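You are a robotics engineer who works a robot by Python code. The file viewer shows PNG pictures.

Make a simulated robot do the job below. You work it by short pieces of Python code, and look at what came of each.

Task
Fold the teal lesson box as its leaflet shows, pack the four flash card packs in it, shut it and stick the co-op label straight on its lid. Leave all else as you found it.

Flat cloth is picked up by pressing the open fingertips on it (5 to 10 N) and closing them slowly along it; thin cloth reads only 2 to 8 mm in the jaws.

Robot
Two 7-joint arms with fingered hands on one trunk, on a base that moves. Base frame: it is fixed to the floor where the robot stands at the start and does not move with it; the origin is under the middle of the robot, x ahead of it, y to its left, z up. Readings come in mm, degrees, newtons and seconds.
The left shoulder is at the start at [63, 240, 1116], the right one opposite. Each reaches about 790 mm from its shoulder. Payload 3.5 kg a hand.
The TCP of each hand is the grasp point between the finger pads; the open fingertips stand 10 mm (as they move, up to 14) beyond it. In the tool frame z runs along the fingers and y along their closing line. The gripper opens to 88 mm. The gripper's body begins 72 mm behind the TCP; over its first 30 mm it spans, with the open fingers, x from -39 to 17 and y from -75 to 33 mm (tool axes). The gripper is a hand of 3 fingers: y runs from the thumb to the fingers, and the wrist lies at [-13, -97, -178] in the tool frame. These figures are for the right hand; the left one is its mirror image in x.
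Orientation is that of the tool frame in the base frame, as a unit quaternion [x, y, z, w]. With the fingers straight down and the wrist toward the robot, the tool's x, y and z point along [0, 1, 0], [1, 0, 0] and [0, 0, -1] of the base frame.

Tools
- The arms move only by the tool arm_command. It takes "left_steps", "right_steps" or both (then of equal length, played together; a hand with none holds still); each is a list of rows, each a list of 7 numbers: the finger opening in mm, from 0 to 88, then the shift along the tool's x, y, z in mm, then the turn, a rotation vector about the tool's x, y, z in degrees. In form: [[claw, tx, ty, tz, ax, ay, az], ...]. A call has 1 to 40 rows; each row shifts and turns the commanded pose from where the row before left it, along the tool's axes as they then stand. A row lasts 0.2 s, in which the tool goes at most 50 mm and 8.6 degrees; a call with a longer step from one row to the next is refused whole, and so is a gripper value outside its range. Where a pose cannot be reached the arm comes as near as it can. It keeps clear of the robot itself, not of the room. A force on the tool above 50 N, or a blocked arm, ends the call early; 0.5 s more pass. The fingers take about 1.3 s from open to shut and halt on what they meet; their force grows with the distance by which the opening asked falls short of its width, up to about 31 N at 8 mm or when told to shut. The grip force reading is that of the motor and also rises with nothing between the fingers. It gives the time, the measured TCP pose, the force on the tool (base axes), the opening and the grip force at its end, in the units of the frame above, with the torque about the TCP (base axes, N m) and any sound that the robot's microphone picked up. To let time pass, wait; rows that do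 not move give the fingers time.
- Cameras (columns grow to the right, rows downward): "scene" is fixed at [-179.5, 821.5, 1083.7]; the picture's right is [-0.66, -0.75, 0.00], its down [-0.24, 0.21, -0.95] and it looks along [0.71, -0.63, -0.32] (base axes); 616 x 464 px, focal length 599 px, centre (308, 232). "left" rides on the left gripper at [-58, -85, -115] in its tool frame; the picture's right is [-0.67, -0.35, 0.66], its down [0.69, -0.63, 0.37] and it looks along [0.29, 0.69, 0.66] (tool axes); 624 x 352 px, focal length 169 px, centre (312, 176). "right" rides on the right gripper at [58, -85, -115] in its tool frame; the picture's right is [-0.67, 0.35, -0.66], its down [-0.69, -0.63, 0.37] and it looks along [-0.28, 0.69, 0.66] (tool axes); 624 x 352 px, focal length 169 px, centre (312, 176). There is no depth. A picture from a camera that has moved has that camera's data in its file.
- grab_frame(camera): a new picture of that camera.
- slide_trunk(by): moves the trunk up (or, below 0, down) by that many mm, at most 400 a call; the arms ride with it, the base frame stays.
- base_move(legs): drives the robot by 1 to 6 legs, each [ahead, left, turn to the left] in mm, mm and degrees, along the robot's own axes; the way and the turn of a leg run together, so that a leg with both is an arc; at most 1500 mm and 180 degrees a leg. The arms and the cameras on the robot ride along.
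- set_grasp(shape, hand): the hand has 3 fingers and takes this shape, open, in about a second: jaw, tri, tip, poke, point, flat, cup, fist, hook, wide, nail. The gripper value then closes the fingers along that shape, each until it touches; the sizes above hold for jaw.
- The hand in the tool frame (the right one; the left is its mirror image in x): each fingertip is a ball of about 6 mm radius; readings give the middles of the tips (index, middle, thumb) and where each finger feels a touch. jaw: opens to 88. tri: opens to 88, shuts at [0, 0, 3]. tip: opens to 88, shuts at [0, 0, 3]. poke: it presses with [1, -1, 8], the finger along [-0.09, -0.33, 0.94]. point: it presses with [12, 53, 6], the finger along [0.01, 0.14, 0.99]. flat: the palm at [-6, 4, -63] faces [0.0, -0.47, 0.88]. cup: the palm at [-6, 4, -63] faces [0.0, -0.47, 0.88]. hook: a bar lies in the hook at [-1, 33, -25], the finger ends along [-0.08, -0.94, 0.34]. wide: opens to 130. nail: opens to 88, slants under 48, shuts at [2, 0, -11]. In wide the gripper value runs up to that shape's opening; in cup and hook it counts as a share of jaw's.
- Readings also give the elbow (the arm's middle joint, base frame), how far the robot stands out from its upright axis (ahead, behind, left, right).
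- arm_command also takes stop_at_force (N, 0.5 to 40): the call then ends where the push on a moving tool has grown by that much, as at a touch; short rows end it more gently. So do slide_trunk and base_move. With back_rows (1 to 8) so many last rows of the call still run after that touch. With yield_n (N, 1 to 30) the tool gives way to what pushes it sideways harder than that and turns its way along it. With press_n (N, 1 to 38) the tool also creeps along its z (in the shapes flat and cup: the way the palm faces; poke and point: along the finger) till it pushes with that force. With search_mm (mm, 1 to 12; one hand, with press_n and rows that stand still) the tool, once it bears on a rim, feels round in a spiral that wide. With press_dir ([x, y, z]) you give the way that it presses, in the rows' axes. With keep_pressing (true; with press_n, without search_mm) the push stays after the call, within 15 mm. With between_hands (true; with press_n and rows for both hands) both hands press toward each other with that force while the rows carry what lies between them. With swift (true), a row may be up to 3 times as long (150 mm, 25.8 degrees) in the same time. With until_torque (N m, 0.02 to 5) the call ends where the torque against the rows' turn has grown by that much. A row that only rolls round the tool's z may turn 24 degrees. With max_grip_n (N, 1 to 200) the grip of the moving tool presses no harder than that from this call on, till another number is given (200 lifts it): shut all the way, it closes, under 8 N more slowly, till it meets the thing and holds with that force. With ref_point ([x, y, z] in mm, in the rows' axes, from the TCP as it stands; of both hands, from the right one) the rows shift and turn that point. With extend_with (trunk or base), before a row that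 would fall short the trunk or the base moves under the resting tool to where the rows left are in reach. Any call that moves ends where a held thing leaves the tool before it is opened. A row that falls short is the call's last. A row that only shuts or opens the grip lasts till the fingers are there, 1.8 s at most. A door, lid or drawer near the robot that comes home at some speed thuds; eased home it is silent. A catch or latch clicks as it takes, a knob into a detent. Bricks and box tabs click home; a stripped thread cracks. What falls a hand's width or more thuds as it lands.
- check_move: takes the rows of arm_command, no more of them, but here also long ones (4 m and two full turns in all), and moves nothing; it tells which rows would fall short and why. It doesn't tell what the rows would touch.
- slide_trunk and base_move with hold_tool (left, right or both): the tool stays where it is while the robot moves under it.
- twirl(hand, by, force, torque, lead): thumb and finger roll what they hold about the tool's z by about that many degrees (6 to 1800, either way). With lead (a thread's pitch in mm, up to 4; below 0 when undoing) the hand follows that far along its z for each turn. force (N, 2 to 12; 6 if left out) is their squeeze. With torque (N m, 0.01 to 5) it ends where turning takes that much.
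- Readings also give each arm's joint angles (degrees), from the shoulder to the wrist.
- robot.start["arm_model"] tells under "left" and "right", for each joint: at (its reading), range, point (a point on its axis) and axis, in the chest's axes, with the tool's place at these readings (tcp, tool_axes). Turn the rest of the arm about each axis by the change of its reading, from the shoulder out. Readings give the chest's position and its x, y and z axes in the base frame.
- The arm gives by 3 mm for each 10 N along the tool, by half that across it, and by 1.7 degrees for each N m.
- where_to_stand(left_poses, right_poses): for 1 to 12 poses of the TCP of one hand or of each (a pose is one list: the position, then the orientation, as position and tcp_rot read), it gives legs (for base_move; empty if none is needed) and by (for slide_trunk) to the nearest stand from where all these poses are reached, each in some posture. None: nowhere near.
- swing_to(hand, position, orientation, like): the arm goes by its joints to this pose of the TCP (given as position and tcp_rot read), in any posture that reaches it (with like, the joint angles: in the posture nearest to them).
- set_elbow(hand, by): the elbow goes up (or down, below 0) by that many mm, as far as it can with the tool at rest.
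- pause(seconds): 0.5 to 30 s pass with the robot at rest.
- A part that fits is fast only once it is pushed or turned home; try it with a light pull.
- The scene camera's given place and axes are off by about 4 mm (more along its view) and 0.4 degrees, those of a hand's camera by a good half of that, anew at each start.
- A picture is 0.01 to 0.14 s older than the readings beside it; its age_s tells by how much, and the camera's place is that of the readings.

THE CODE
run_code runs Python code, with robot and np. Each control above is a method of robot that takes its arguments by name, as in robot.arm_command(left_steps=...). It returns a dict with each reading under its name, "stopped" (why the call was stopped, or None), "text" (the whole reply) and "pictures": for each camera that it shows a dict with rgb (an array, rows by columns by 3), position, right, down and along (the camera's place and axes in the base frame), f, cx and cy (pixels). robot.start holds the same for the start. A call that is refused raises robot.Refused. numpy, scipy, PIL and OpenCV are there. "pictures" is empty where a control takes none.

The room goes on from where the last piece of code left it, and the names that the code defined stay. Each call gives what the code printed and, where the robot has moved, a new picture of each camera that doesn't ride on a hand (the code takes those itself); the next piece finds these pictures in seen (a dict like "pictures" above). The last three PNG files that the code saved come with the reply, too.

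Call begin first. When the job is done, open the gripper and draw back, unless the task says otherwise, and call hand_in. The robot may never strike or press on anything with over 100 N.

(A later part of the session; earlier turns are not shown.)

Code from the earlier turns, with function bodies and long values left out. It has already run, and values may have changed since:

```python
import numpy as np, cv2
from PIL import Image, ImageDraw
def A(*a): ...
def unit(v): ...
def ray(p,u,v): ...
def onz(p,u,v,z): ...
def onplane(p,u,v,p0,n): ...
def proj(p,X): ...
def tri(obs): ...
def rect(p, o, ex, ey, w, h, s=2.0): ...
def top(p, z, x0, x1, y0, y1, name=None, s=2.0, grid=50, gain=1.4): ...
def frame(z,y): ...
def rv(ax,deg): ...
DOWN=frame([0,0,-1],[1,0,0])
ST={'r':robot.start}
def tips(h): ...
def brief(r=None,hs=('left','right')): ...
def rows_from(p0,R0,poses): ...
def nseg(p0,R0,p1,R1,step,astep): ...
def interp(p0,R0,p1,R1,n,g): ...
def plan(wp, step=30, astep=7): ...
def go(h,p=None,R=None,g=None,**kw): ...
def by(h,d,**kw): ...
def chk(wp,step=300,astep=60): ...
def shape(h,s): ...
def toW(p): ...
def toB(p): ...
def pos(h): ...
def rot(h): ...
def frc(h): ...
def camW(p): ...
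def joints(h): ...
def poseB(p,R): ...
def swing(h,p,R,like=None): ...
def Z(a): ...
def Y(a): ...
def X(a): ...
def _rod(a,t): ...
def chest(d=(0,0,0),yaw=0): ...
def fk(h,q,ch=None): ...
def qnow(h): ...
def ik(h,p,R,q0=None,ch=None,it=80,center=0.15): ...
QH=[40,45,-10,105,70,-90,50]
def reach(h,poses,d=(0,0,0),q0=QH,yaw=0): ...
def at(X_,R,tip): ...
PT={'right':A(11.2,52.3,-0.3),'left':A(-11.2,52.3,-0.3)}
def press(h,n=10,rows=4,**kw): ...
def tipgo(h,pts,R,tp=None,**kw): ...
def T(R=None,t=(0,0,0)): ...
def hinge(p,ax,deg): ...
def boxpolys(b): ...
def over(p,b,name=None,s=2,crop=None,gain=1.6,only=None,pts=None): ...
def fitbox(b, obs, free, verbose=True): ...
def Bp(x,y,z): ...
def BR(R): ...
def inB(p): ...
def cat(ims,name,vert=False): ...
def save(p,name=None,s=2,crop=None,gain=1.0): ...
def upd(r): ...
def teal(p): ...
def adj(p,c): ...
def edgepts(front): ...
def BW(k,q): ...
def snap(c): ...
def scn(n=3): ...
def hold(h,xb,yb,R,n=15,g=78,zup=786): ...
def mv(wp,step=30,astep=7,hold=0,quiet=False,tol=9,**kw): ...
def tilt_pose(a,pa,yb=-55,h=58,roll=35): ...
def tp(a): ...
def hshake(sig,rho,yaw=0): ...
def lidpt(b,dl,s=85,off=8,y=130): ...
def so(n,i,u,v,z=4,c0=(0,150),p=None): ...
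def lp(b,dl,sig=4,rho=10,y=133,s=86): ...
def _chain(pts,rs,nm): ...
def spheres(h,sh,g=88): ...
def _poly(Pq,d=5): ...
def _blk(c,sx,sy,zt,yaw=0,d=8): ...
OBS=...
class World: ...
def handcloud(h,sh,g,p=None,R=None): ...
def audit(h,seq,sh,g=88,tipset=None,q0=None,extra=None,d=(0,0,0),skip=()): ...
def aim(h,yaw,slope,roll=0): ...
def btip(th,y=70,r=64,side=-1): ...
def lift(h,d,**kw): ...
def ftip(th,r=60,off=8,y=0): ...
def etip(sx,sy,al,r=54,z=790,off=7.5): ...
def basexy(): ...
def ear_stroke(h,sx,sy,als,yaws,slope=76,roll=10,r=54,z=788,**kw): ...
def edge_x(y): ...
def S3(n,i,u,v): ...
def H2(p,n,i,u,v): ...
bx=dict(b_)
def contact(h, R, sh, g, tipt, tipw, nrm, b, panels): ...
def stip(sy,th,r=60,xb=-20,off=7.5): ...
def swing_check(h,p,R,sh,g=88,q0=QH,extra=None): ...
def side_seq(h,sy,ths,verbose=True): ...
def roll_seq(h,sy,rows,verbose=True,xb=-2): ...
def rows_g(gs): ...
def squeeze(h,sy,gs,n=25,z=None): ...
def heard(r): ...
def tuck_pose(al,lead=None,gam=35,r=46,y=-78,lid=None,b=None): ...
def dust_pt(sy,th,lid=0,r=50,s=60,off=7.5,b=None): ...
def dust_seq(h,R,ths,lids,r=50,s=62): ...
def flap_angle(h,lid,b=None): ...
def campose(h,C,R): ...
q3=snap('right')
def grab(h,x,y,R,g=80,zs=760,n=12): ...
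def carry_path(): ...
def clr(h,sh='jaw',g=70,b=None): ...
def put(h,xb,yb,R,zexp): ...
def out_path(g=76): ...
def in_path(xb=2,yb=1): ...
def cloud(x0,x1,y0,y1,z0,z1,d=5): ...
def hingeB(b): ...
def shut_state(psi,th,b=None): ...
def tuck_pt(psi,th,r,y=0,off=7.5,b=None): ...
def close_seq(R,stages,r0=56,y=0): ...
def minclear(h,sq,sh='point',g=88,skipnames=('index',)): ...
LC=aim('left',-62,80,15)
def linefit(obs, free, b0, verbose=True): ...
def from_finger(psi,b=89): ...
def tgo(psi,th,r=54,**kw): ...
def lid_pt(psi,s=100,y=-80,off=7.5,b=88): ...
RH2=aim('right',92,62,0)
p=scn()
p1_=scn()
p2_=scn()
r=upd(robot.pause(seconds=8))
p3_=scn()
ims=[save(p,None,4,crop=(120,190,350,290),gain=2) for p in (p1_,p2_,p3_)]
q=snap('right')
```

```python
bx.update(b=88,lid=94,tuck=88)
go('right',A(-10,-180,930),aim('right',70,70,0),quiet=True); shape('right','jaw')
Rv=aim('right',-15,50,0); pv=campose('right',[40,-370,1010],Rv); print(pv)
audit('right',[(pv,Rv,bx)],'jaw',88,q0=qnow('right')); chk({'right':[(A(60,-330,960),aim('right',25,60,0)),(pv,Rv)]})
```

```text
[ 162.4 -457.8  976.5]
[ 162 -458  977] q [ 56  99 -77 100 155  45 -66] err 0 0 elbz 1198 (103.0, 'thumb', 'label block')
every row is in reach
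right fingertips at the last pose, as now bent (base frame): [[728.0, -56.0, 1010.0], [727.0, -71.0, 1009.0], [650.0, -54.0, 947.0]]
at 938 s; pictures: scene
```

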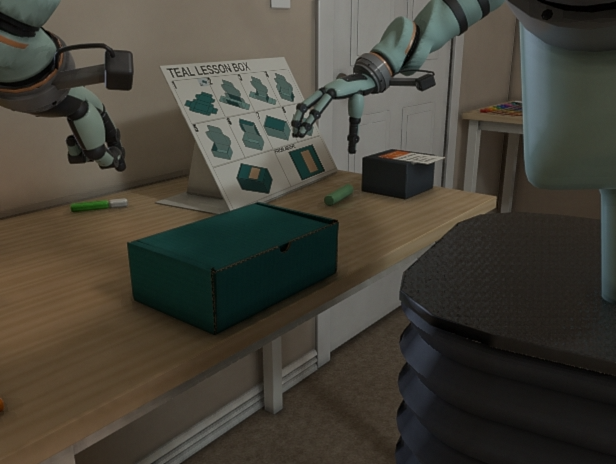

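```python
Rv=aim('right',-5,50,0); pv=campose('right',[70,-470,975],Rv); print(pv)
audit('right',[(pv,Rv,bx)],'jaw',88,q0=qnow('right')); chk({'right':[(A(60,-330,960),aim('right',30,60,0)),(pv,Rv)]})
mv({'right':[(A(60,-330,960),aim('right',30,60,0),88),(pv,Rv,88)]},hold=2)
qL=snap('right'); save(qL,'a.png',2.5,gain=1.1); print(qnow('right'))
```

```text
[ 205.8 -535.2  941.5]
[ 206 -535  942] q [ 34  85 -47  65  95  11  -3] err 0 0 elbz 1120 (68.0, 'thumb', 'label block')
every row is in reach
right fingertips at the last pose, as now bent (base frame): [[780.0, -120.0, 975.0], [782.0, -135.0, 974.0], [703.0, -131.0, 911.0]]
R p [ 203.2 -537.8  944.5] z [0.64, -0.03, -0.77] y [0.77, -0.04, 0.64] F [-0.3  0.5 -0.3] w 84.3 g 0.0
   off right [-2.6 -2.6  3. ] 0.2
[ 65.7  90.7 -97.4  67.1 100.1  25.6   3. ]
at 942 s; pictures: scene, a.png
```

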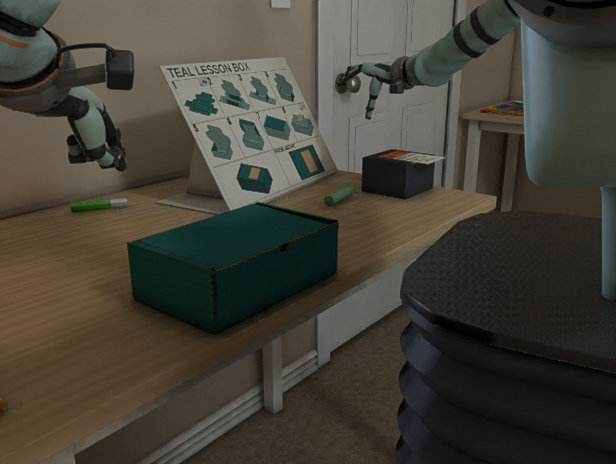

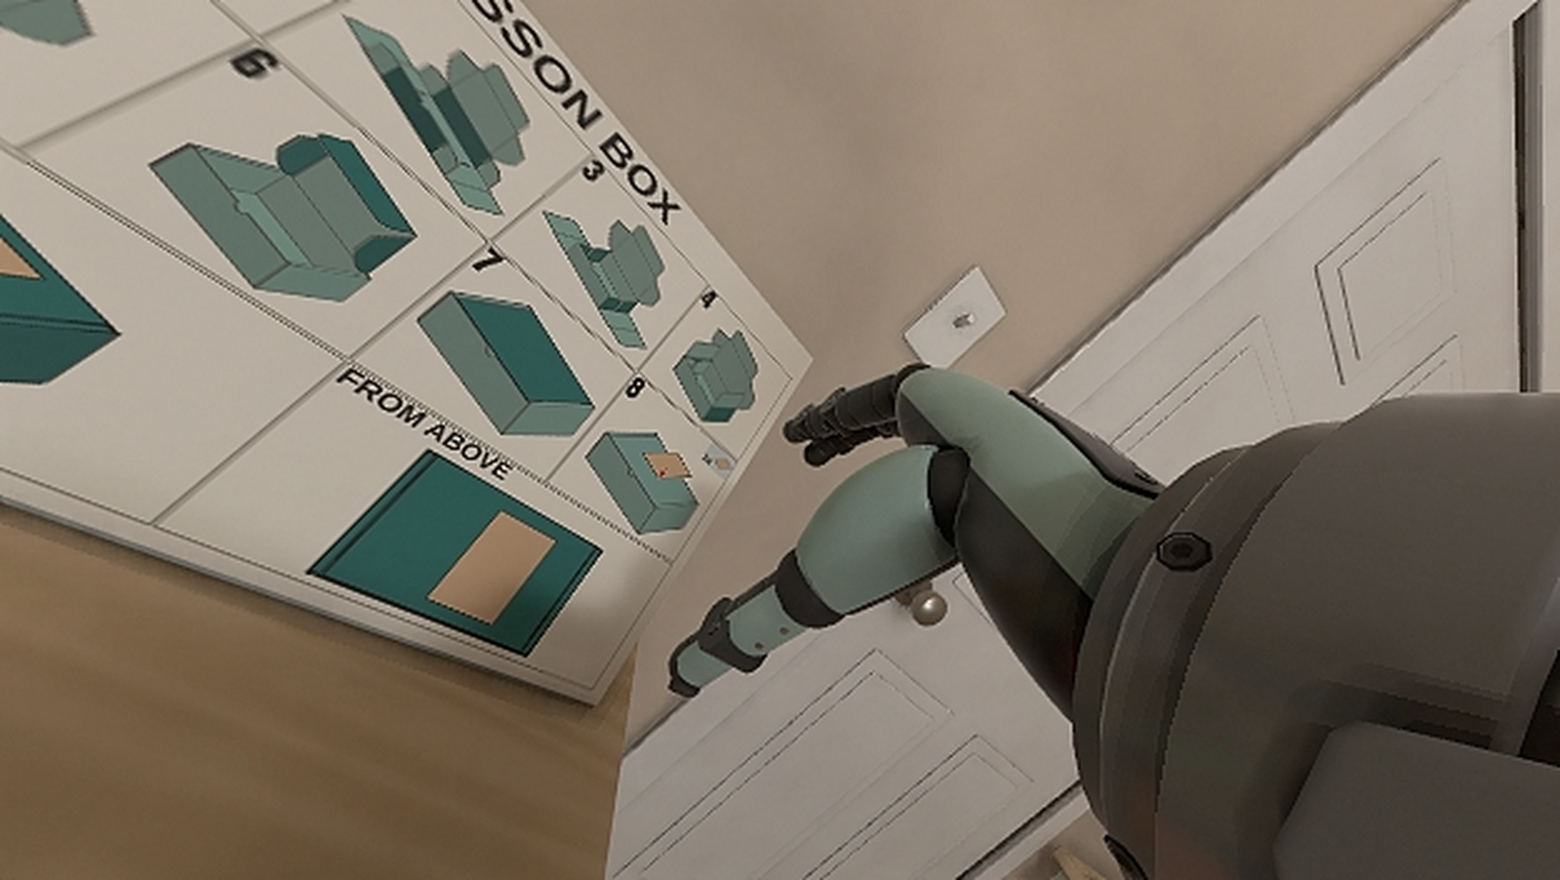

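```python
src_=np.float32([[430,450],[602,548],[529,656],[307,573]])/2.5-0.5
W_,H_=236*4,152*4; m=120
dst=np.float32([[m,m],[m+W_,m],[m+W_,m+H_],[m,m+H_]])
Hm=cv2.getPerspectiveTransform(src_,dst)
im=cv2.warpPerspective(qL['rgb'],Hm,(W_+2*m,H_+2*m),flags=cv2.INTER_CUBIC); save(im,'a.png',1,gain=1.4)
S_=np.array([[0.45,0,620],[0,0.45,620],[0,0,1.]])
im=cv2.warpPerspective(qL['rgb'],S_@Hm,(1400,1050),flags=cv2.INTER_CUBIC); save(im,'b.png',1,gain=1.4)
```

```text
at 942 s; pictures: a.png, b.png
```

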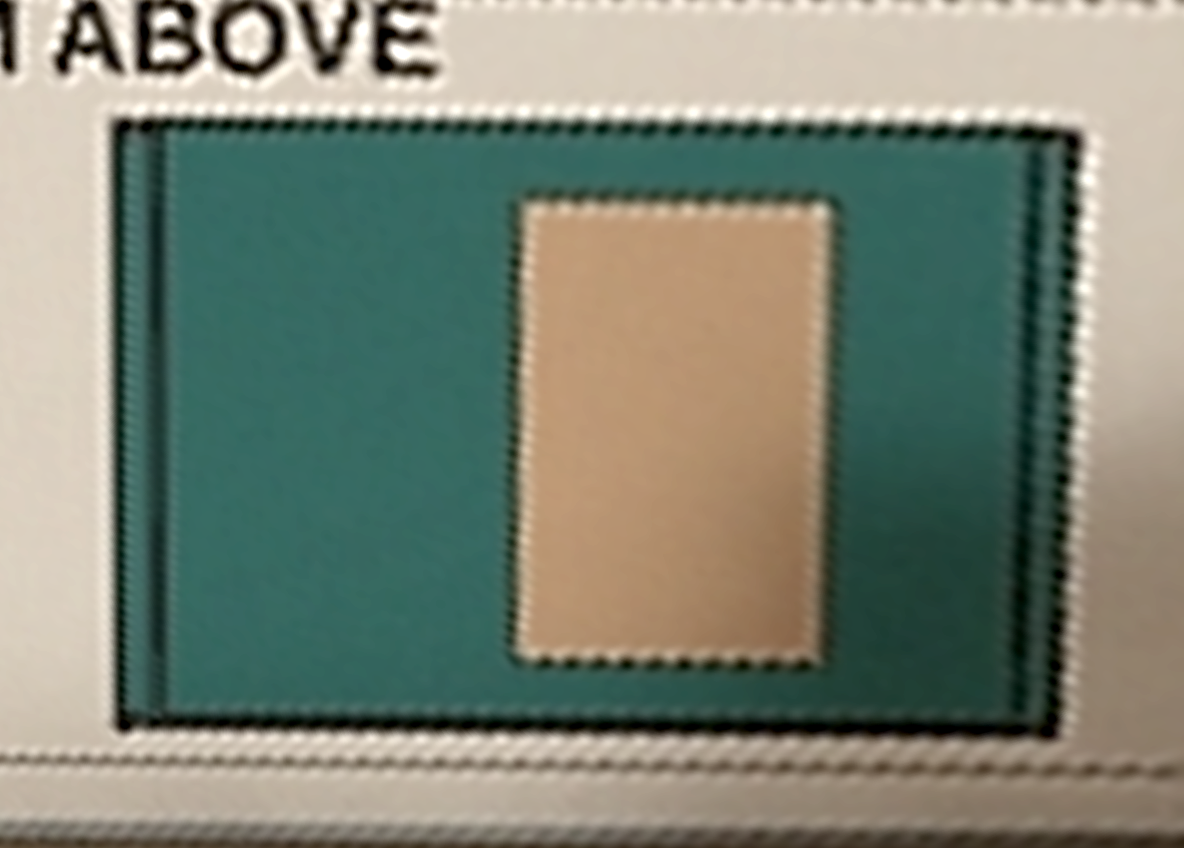

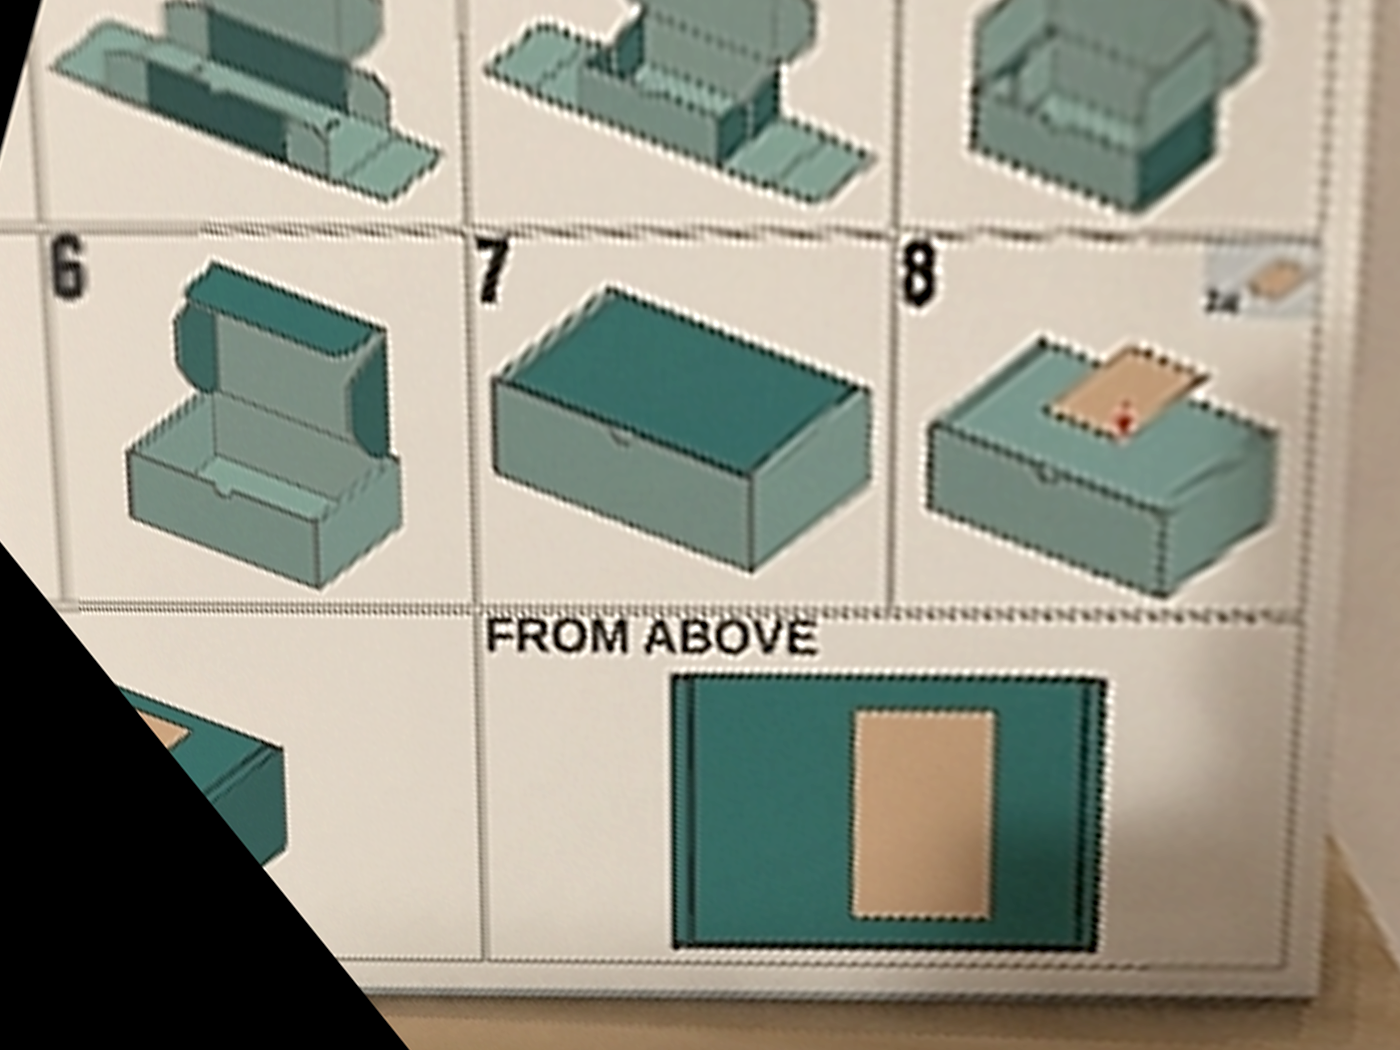

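```python
OBS.pop('pile',None)
for sl in (5,10,15):
    R=Z(1.8)*Y(sl-90)*DOWN
    sqq=[(at(A(11,-549,840),R,[0,0,3])+A(dx,0,0),R,bx) for dx in (-60,0)]
    print(sl); audit('right',sqq,'jaw',30,q0=QH); audit('right',sqq,'jaw',30,q0=qnow('right'))
C,r_,nm=spheres('right','jaw',0); nm=np.array(nm)
for n in ('thumb','index','palm','flange'):
    m=nm==n; print(n,np.round(np.c_[C[m],r_[m]][::max(1,m.sum()//8)]).tolist())
```

```text
5
[ -52 -549  840] q [-12  37  19  60  -3  81   6] err 0 0 elbz 917 (37.0, 'thumb', 'table')
[   8 -549  840] q [ -1  37  20  49 -10  80   9] err 0 0 elbz 910 (8.0, 'cam', 'table')
[ -52 -549  840] q [-12  59 -23  60  33 102 -20] err 0 0 elbz 983 (37.0, 'thumb', 'table')
[   8 -549  840] q [-2 49 -7 49 19 88 -5] err 0 0 elbz 945 (8.0, 'cam', 'table')
10
[ -52 -549  841] q [-16  39  17  66   2  73   8] err 0 0 elbz 929 (41.0, 'thumb', 'table')
[   8 -549  841] q [-5 39 19 57 -5 71 12] err 0 0 elbz 917 (14.0, 'index', 'label')
[ -52 -549  841] q [-13  65 -29  66  41 100 -22] err 0 0 elbz 1011 (41.0, 'thumb', 'table')
[   8 -549  841] q [ -6  55 -14  57  30  83  -8] err 0 0 elbz 968 (14.0, 'index', 'label')
15
[ -52 -549  841] q [-20  41  16  71   6  65  10] err 0 0 elbz 942 (41.0, 'middle', 'label')
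[   8 -549  841] q [-9 41 17 63  0 62 15] err 0 0 elbz 926 (13.0, 'index', 'label')
[ -52 -549  841] q [-14  72 -36  71  49  98 -24] err 0 0 elbz 1039 (41.0, 'middle', 'label')
[   8 -549  841] q [ -8  62 -20  63  41  80 -11] err 0 0 elbz 996 (13.0, 'index', 'label')
thumb [[3.0, -30.0, -85.0, 14.0], [2.0, -31.0, -71.0, 13.0], [2.0, -31.0, -56.0, 11.0], [1.0, -32.0, -42.0, 10.0], [1.0, -30.0, -35.0, 10.0], [0.0, -26.0, -21.0, 8.0], [0.0, -24.0, -14.0, 8.0], [0.0, -15.0, -6.0, 7.0], [0.0, -6.0, 3.0, 6.0]]
index [[7.0, 20.0, -66.0, 9.0], [7.0, 22.0, -60.0, 9.0], [6.0, 23.0, -53.0, 9.0], [6.0, 25.0, -46.0, 8.0], [6.0, 27.0, -40.0, 8.0], [5.0, 28.0, -34.0, 8.0], [5.0, 30.0, -27.0, 8.0], [5.0, 30.0, -27.0, 8.0], [5.0, 27.0, -21.0, 8.0], [5.0, 23.0, -15.0, 7.0], [5.0, 20.0, -9.0, 7.0], [5.0, 20.0, -9.0, 7.0], [5.0, 15.0, -5.0, 7.0], [5.0, 11.0, -1.0, 6.0], [5.0, 6.0, 3.0, 6.0]]
palm [[4.0, 14.0, -68.0, 13.0], [-12.0, 14.0, -66.0, 13.0], [-3.0, -6.0, -80.0, 19.0], [-7.0, -27.0, -94.0, 22.0]]
flange [[-13.0, -46.0, -110.0, 34.0], [-13.0, -64.0, -134.0, 38.0]]
at 942 s; pictures: none, as the robot has not moved
```

```python
RP=Z(1.8)*Y(10-90)*DOWN
wp=[(A(60,-545,930),Z(1.8)*Y(40-90)*DOWN),(A(-45,-549,890),Z(1.8)*Y(20-90)*DOWN),(A(-45,-549,850),RP)]
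chk({'right':wp+[(A(8,-549,841),RP)]})
audit('right',[(p,R,bx) for p,R in wp],'jaw',30,q0=qnow('right'))
mv({'right':[(p,R,30) for p,R in wp]},hold=3)
print(qnow('right'),ST['r']['right_elbow'])
q4=snap('right'); print(q4['position']); save(q4,'a.png',2.5,gain=1.3)
p4=scn(); save(p4,'b.png',6,crop=(350,110,520,220),gain=1.4)
```

```text
every row is in reach
right fingertips at the last pose, as now bent (base frame): [[559.0, -159.0, 890.0], [562.0, -173.0, 890.0], [541.0, -167.0, 791.0]]
[  60 -545  930] q [ 11 104 -60  90  87  61 -10] err 0 0 elbz 1195 (65.0, 'thumb', 'label')
[ -45 -549  890] q [-16  88 -42  86  62 100 -28] err 0 0 elbz 1119 (51.0, 'thumb', 'label')
[ -45 -549  850] q [-17  60 -15  67  36  89 -16] err 0 0 elbz 998 (41.0, 'thumb', 'label')
R p [ -42.4 -548.5  850.1] z [0.98, 0.03, -0.17] y [0.17, 0.0, 0.99] F [ 0.2 -0.5  0.4] w 30.1 g 0.0
   off right [2.6 0.5 0.1] 0.2
[  25.2   78.8 -101.9   69.5   57.1  141.4  -46.3] [251.7, -156.1, 1061.9]
[-174.1 -492.5  783.7]
at 945 s; pictures: scene, a.png, b.png
```

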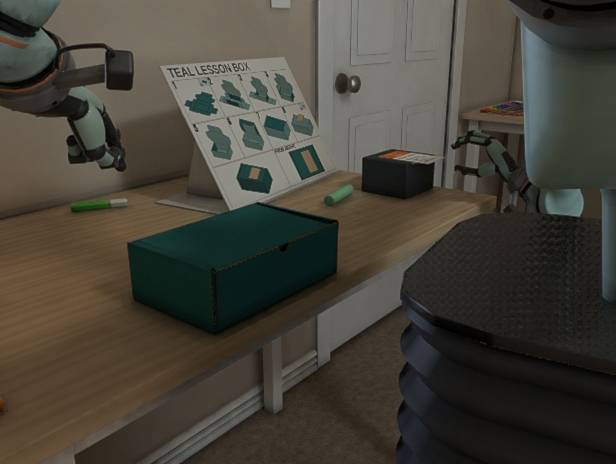

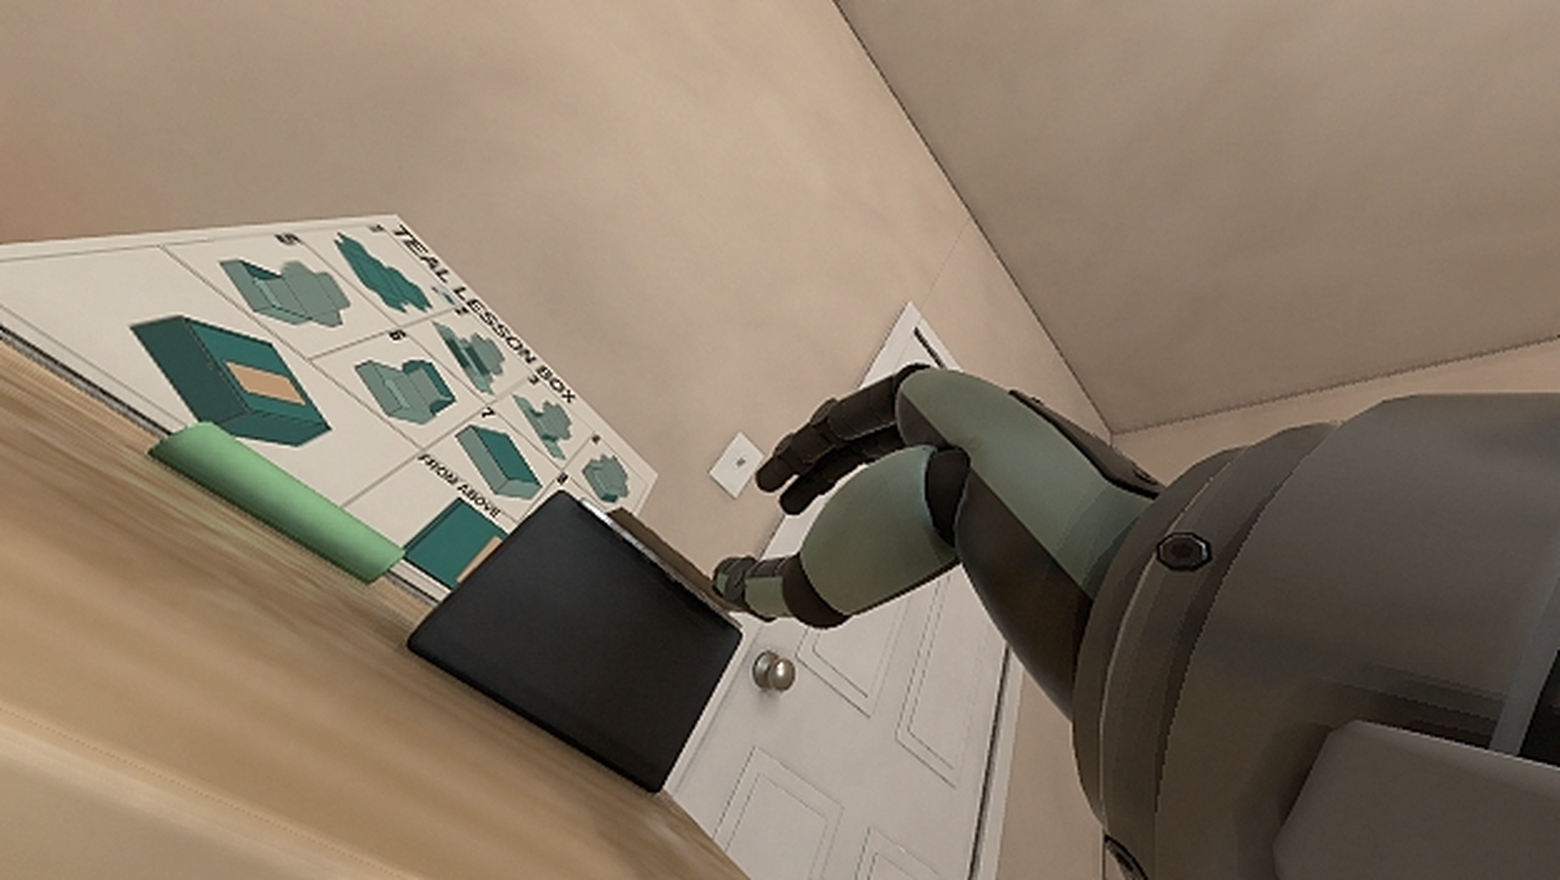

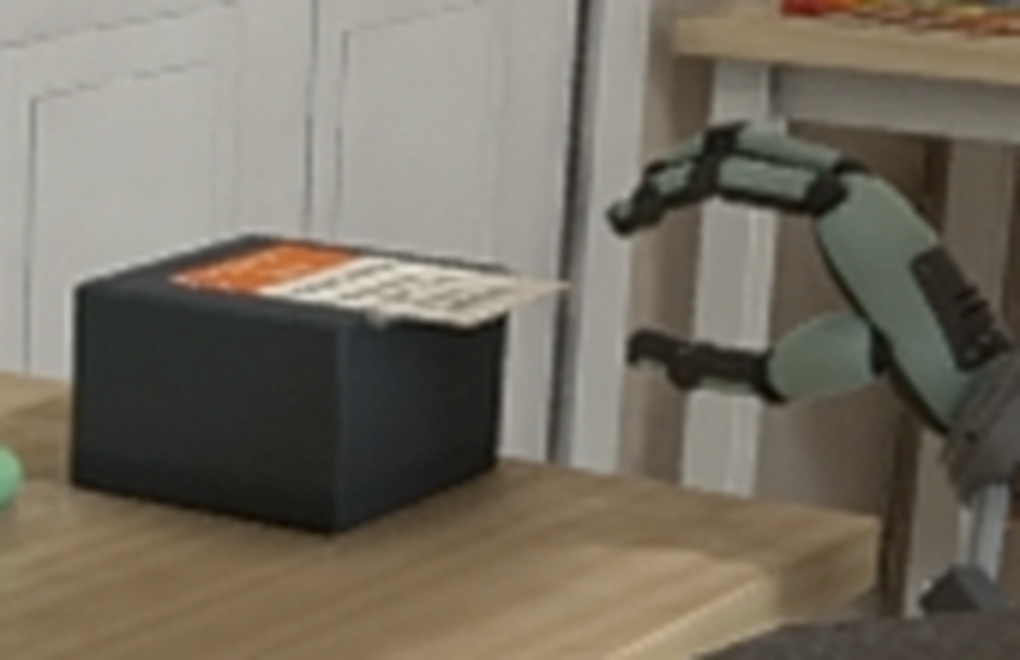

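```python
save(q4,'a.png',10,crop=(210,185,320,265),gain=2)
print(tri([(q4,623/2.5,507.5/2.5),(q3,432/2,432/2)]), tri([(p4,350+472/6,110+326/6),(q3,432/2,432/2)]), tri([(p4,350+572/6,110+286/6),(q3,449/2,590/2)]))
print(tri([(p4,350+170/6,110+277/6),(q3,590/2,412/2)]))
```

```text
(array([   2.5, -511.4,  834.1]), [0.9, 0.9]) (array([   0.5, -511.8,  837.2]), [1.1, 1.1]) (array([   3.3, -586.3,  838.2]), [0.1, 0.1])
(array([ 115.4, -507.1,  838.4]), [0.9, 0.9])
at 945 s; pictures: a.png
```

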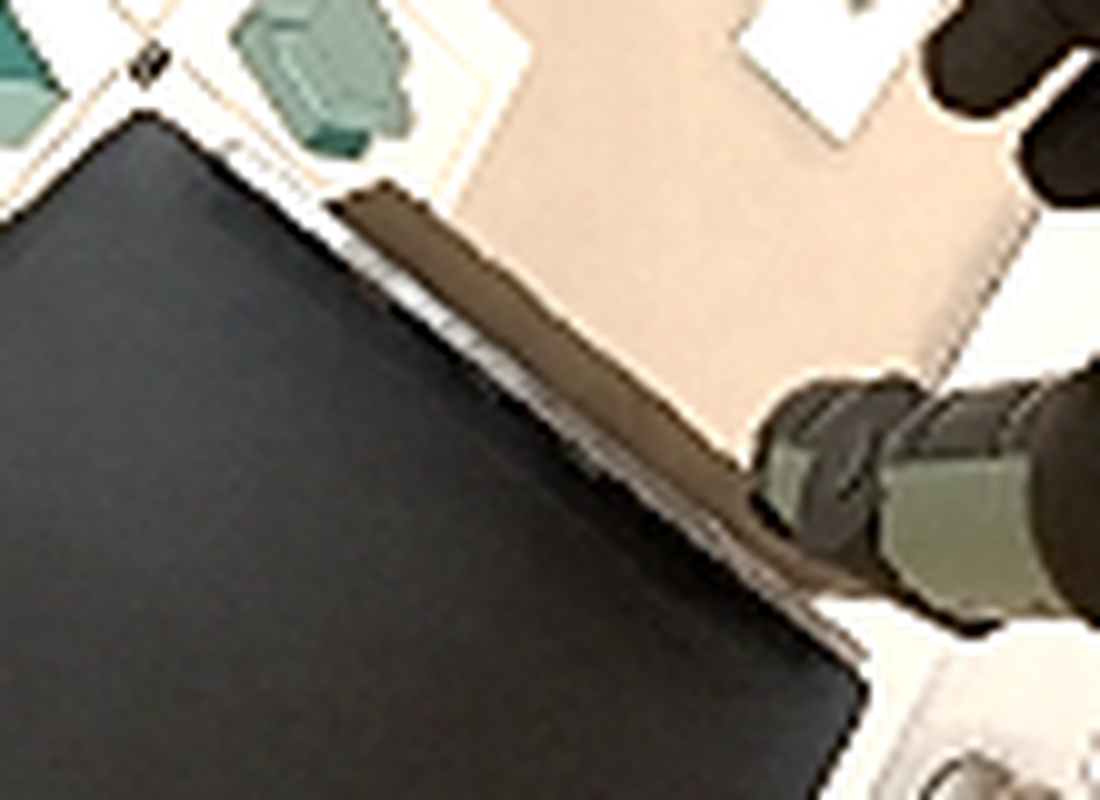

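```python
RP=Z(2.0)*Y(12-90)*DOWN
pp=at(A(13,-548.5,837),RP,[-1,-0.5,3]); print(pp)
audit('right',[(pp,RP,bx)],'jaw',24,q0=qnow('right'))
go('right',pp+A(-32,-1,0),RP,g=24,hold=3,quiet=True)
go('right',pp,RP,g=24,step=4,hold=2,stop_at_force=2); print(tips('right'))
q5=snap('right'); save(q5,'a.png',8,crop=(200,150,380,290),gain=2)
p5=scn(); save(p5,'b.png',6,crop=(350,110,520,220),gain=1.4)
```

```text
[  10.1 -547.6  838.1]
[  10 -548  838] q [ -3  65 -34  60  46  91 -17] err 0 0 elbz 1001 (8.0, 'middle', 'label')
R p [  10.7 -546.5  838.3] z [0.98, 0.03, -0.21] y [0.21, 0.0, 0.98] F [0.6 1.2 0.3] w 25.5 g 0.1
[[  17.1 -541.5  855.6]
 [  17.7 -555.2  855. ]
 [   9.5 -546.6  819.4]]
at 948 s; pictures: scene, a.png, b.png
```

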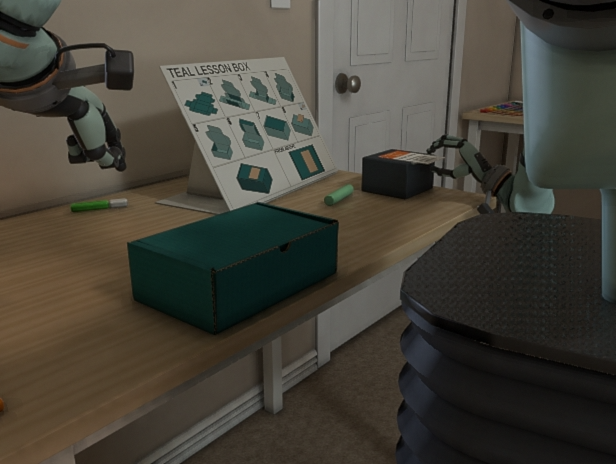

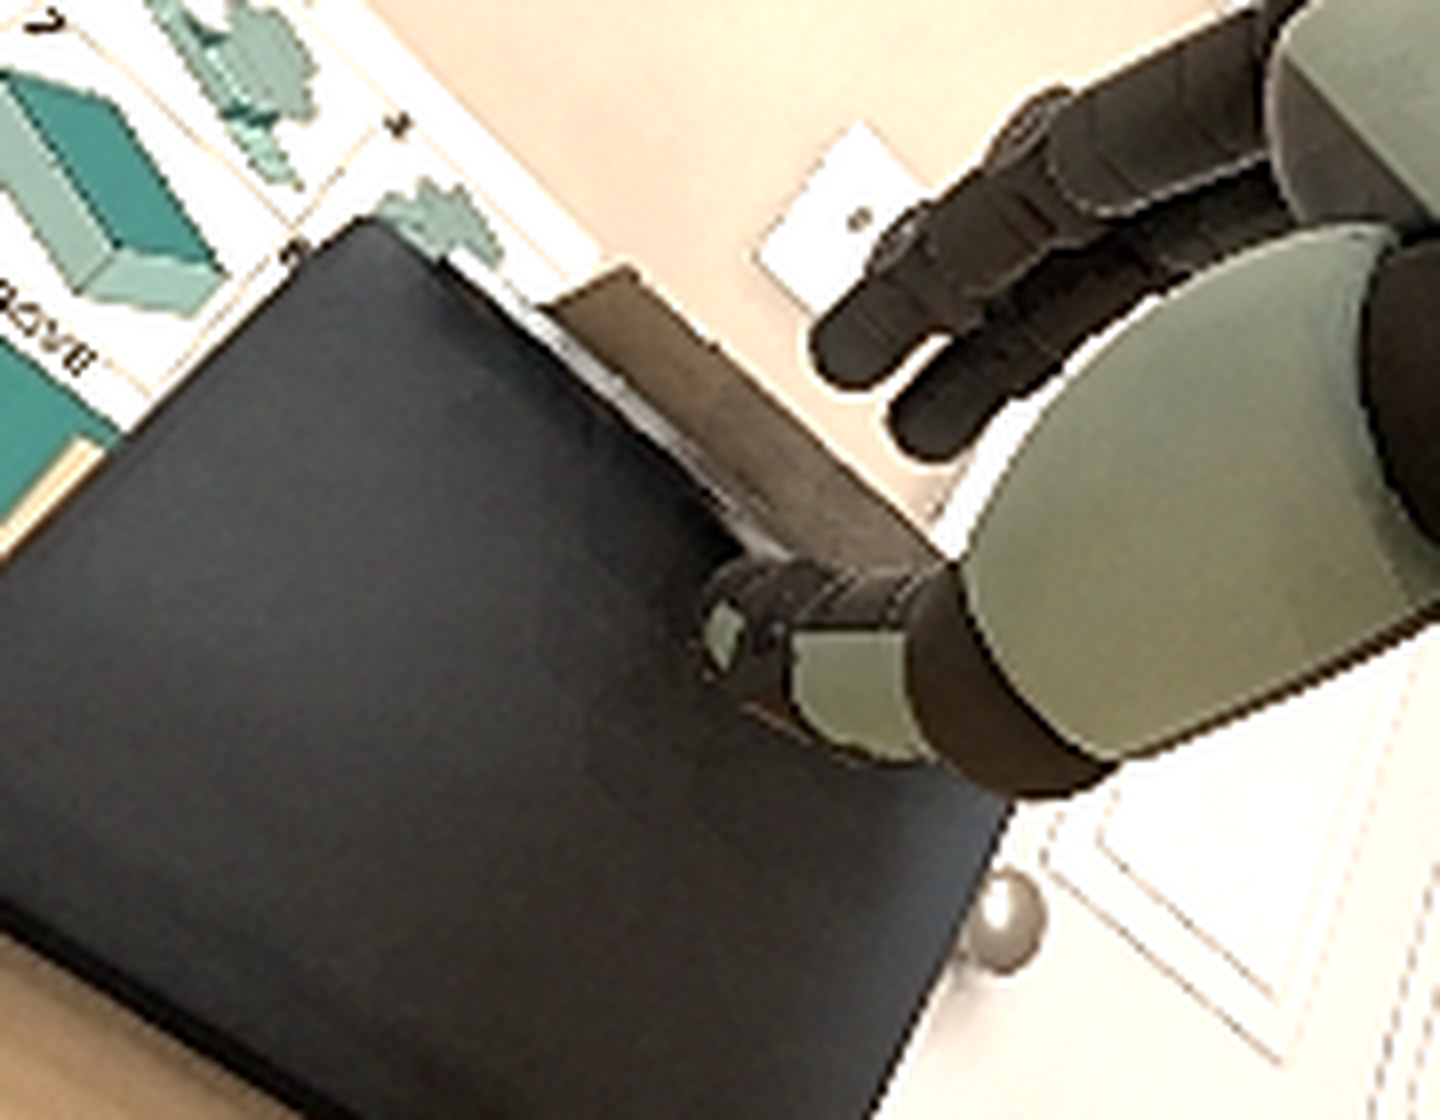

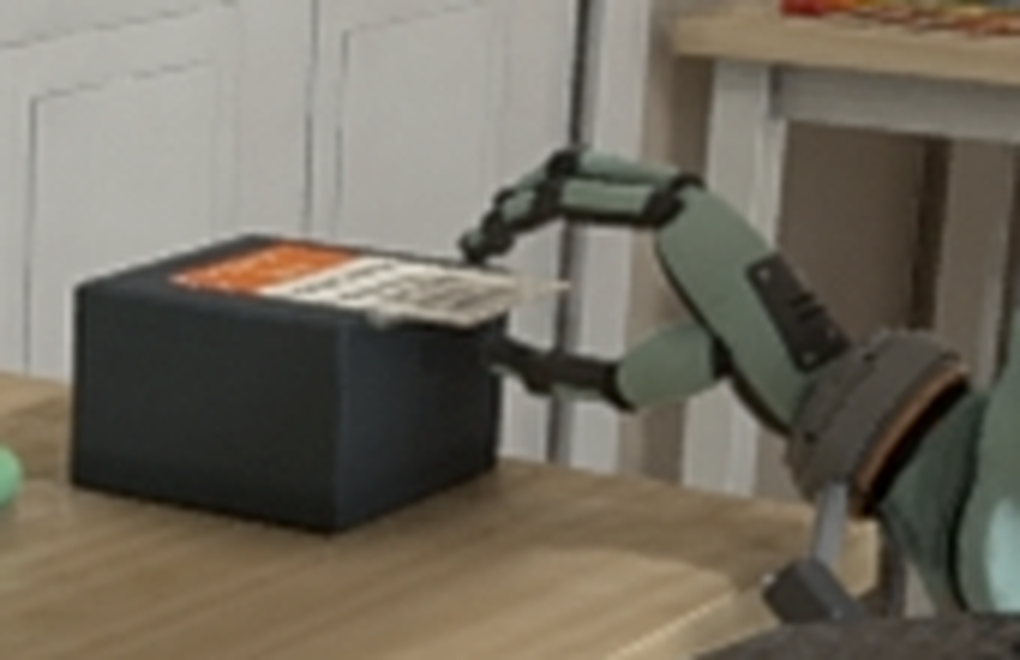

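```python
print(tri([(q5,627/8+200,264/8+150),(q3,432/2,432/2)]))
r=go('right',g=0,max_grip_n=10,hold=6); heard(r); print(tips('right'))
q5=snap('right'); save(q5,'a.png',8,crop=(200,150,380,290),gain=2)
p5=scn(); save(p5,'b.png',6,crop=(350,110,520,220),gain=1.4)
```

```text
(array([   2.3, -510.5,  834.9]), [0.2, 0.2])
   right_touch : [[5.1, -2.0, 3.4], [-8.4, -1.1, 3.7], [0.3, -1.5, 1.3]]
R p [  10.2 -546.9  837.9] z [0.98, 0.03, -0.21] y [0.21, 0.0, 0.98] F [ 0.9 -0.   3.2] w 0.0 g 10.5
[[  13.7 -541.7  839.6]
 [  15.3 -555.4  840.1]
 [  11.  -546.7  831.2]]
at 950 s; pictures: scene, a.png, b.png
```

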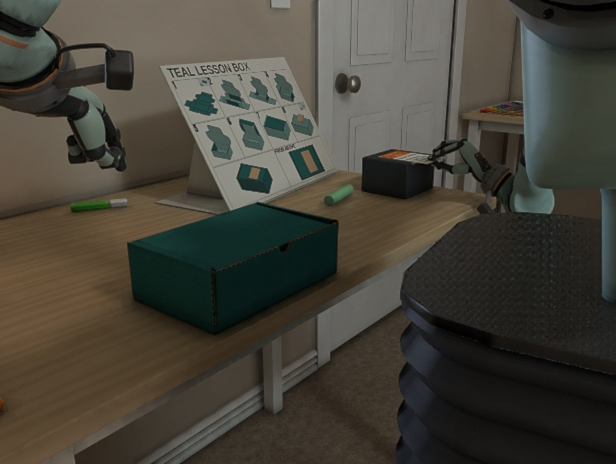

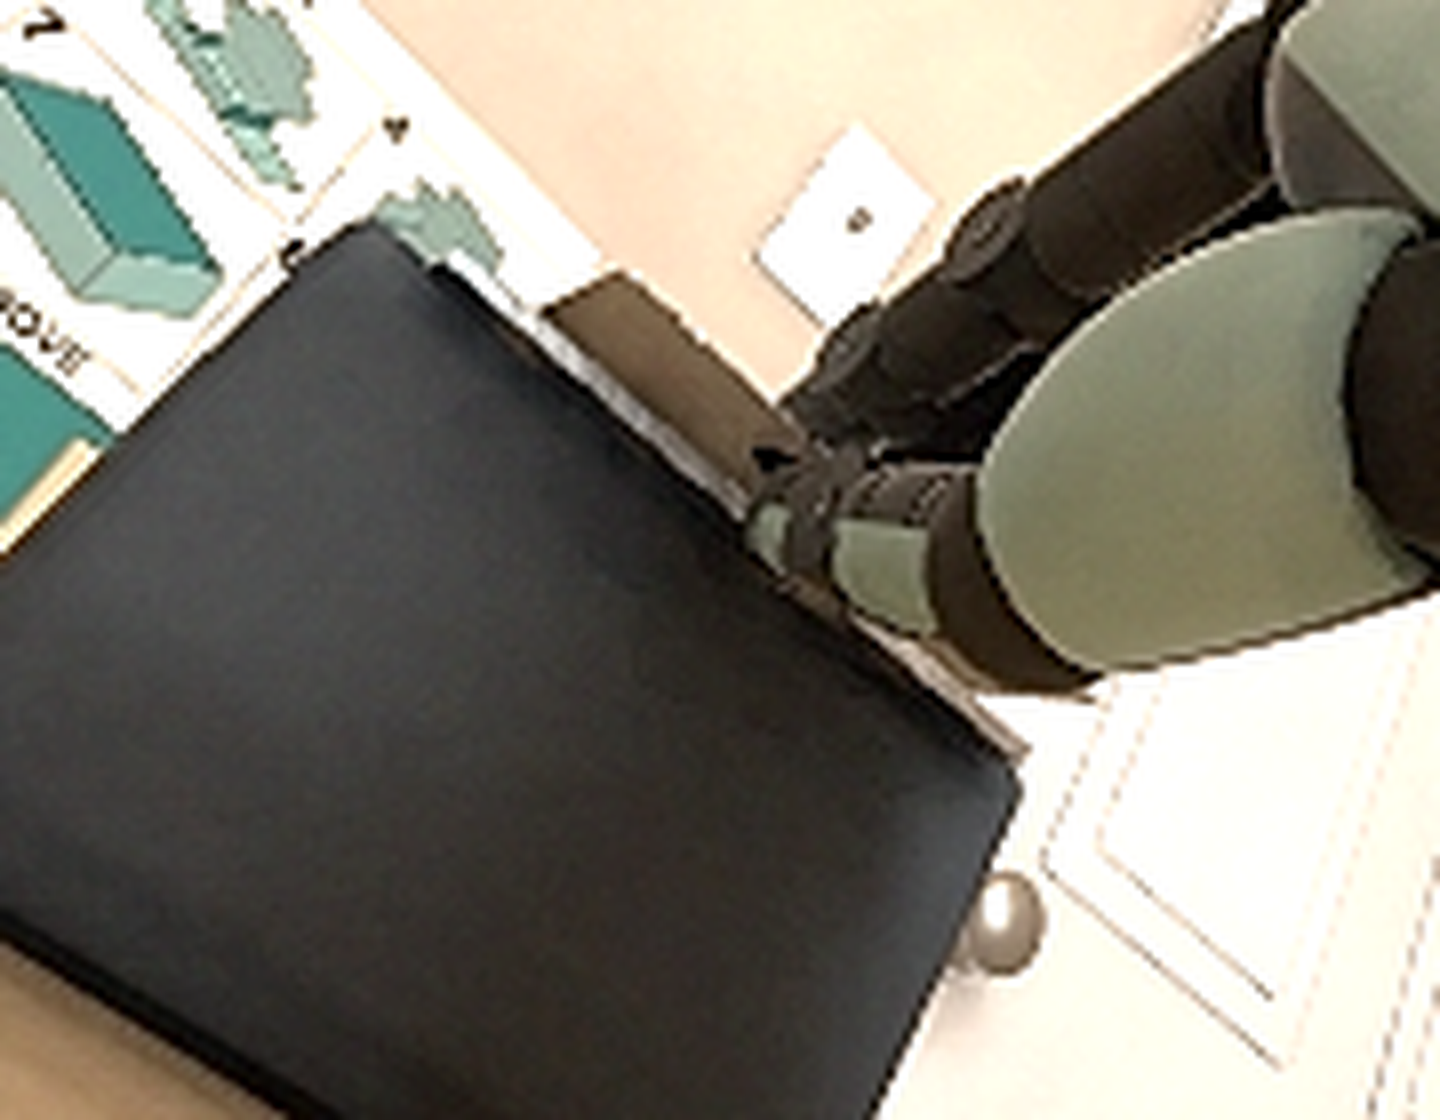

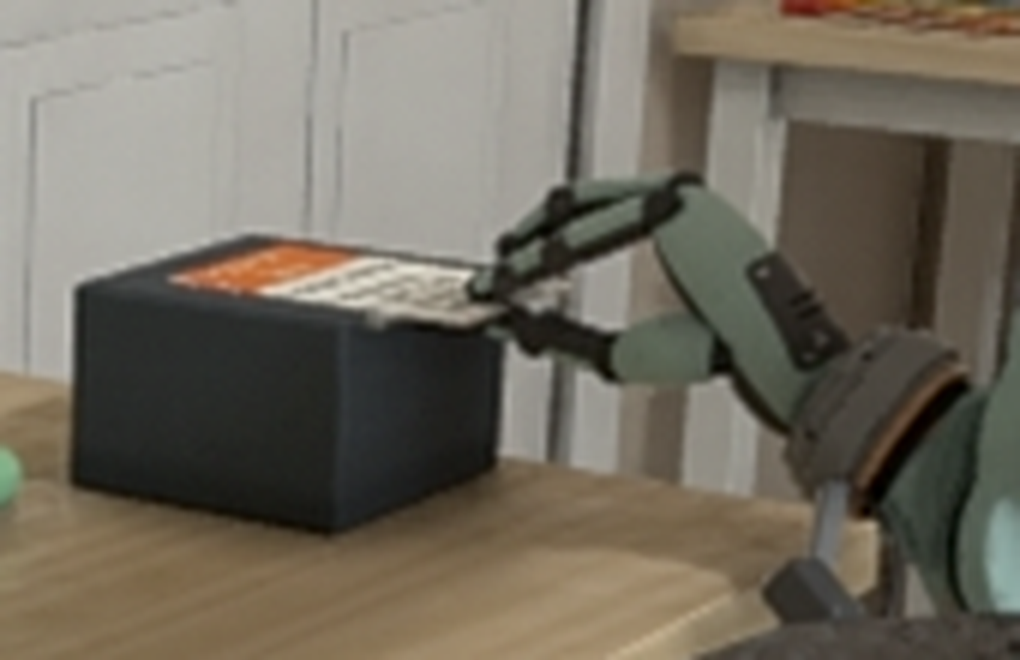

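```python
P0=pos('right').copy()
for d in [(-3,0,1.5),(-8,0,3)]:
    r=go('right',P0+A(*d),RP,step=1.5,hold=2,stop_at_force=9); heard(r); print(tips('right'))
q5=snap('right'); save(q5,'a.png',8,crop=(200,150,380,290),gain=2)
p5=scn(); save(p5,'b.png',6,crop=(350,110,520,220),gain=1.4)
```

```text
right_touch : [[5.0, -1.9, 4.0], [-8.9, -0.7, 4.5], [0.3, -2.0, 1.8]]
R p [   7.6 -547.5  838.9] z [0.98, 0.03, -0.21] y [0.21, 0.0, 0.98] F [ 0.2 -0.2  0.6] w 0.0 g 10.2
[[  11.1 -542.3  840.6]
 [  10.8 -556.8  841. ]
 [   8.4 -547.2  832.2]]
   right_touch : [[4.9, -1.4, 4.6], [-8.6, -0.4, 4.7], [-0.5, -1.9, 2.8]]
R p [   1.7 -546.4  839.2] z [0.98, 0.04, -0.21] y [0.21, 0.01, 0.98] F [0.6 0.3 0.5] w 0.0 g 10.2
[[   5.2 -541.1  840.8]
 [   4.9 -555.7  841.4]
 [   2.5 -546.2  832.5]]
at 953 s; pictures: scene, a.png, b.png
```

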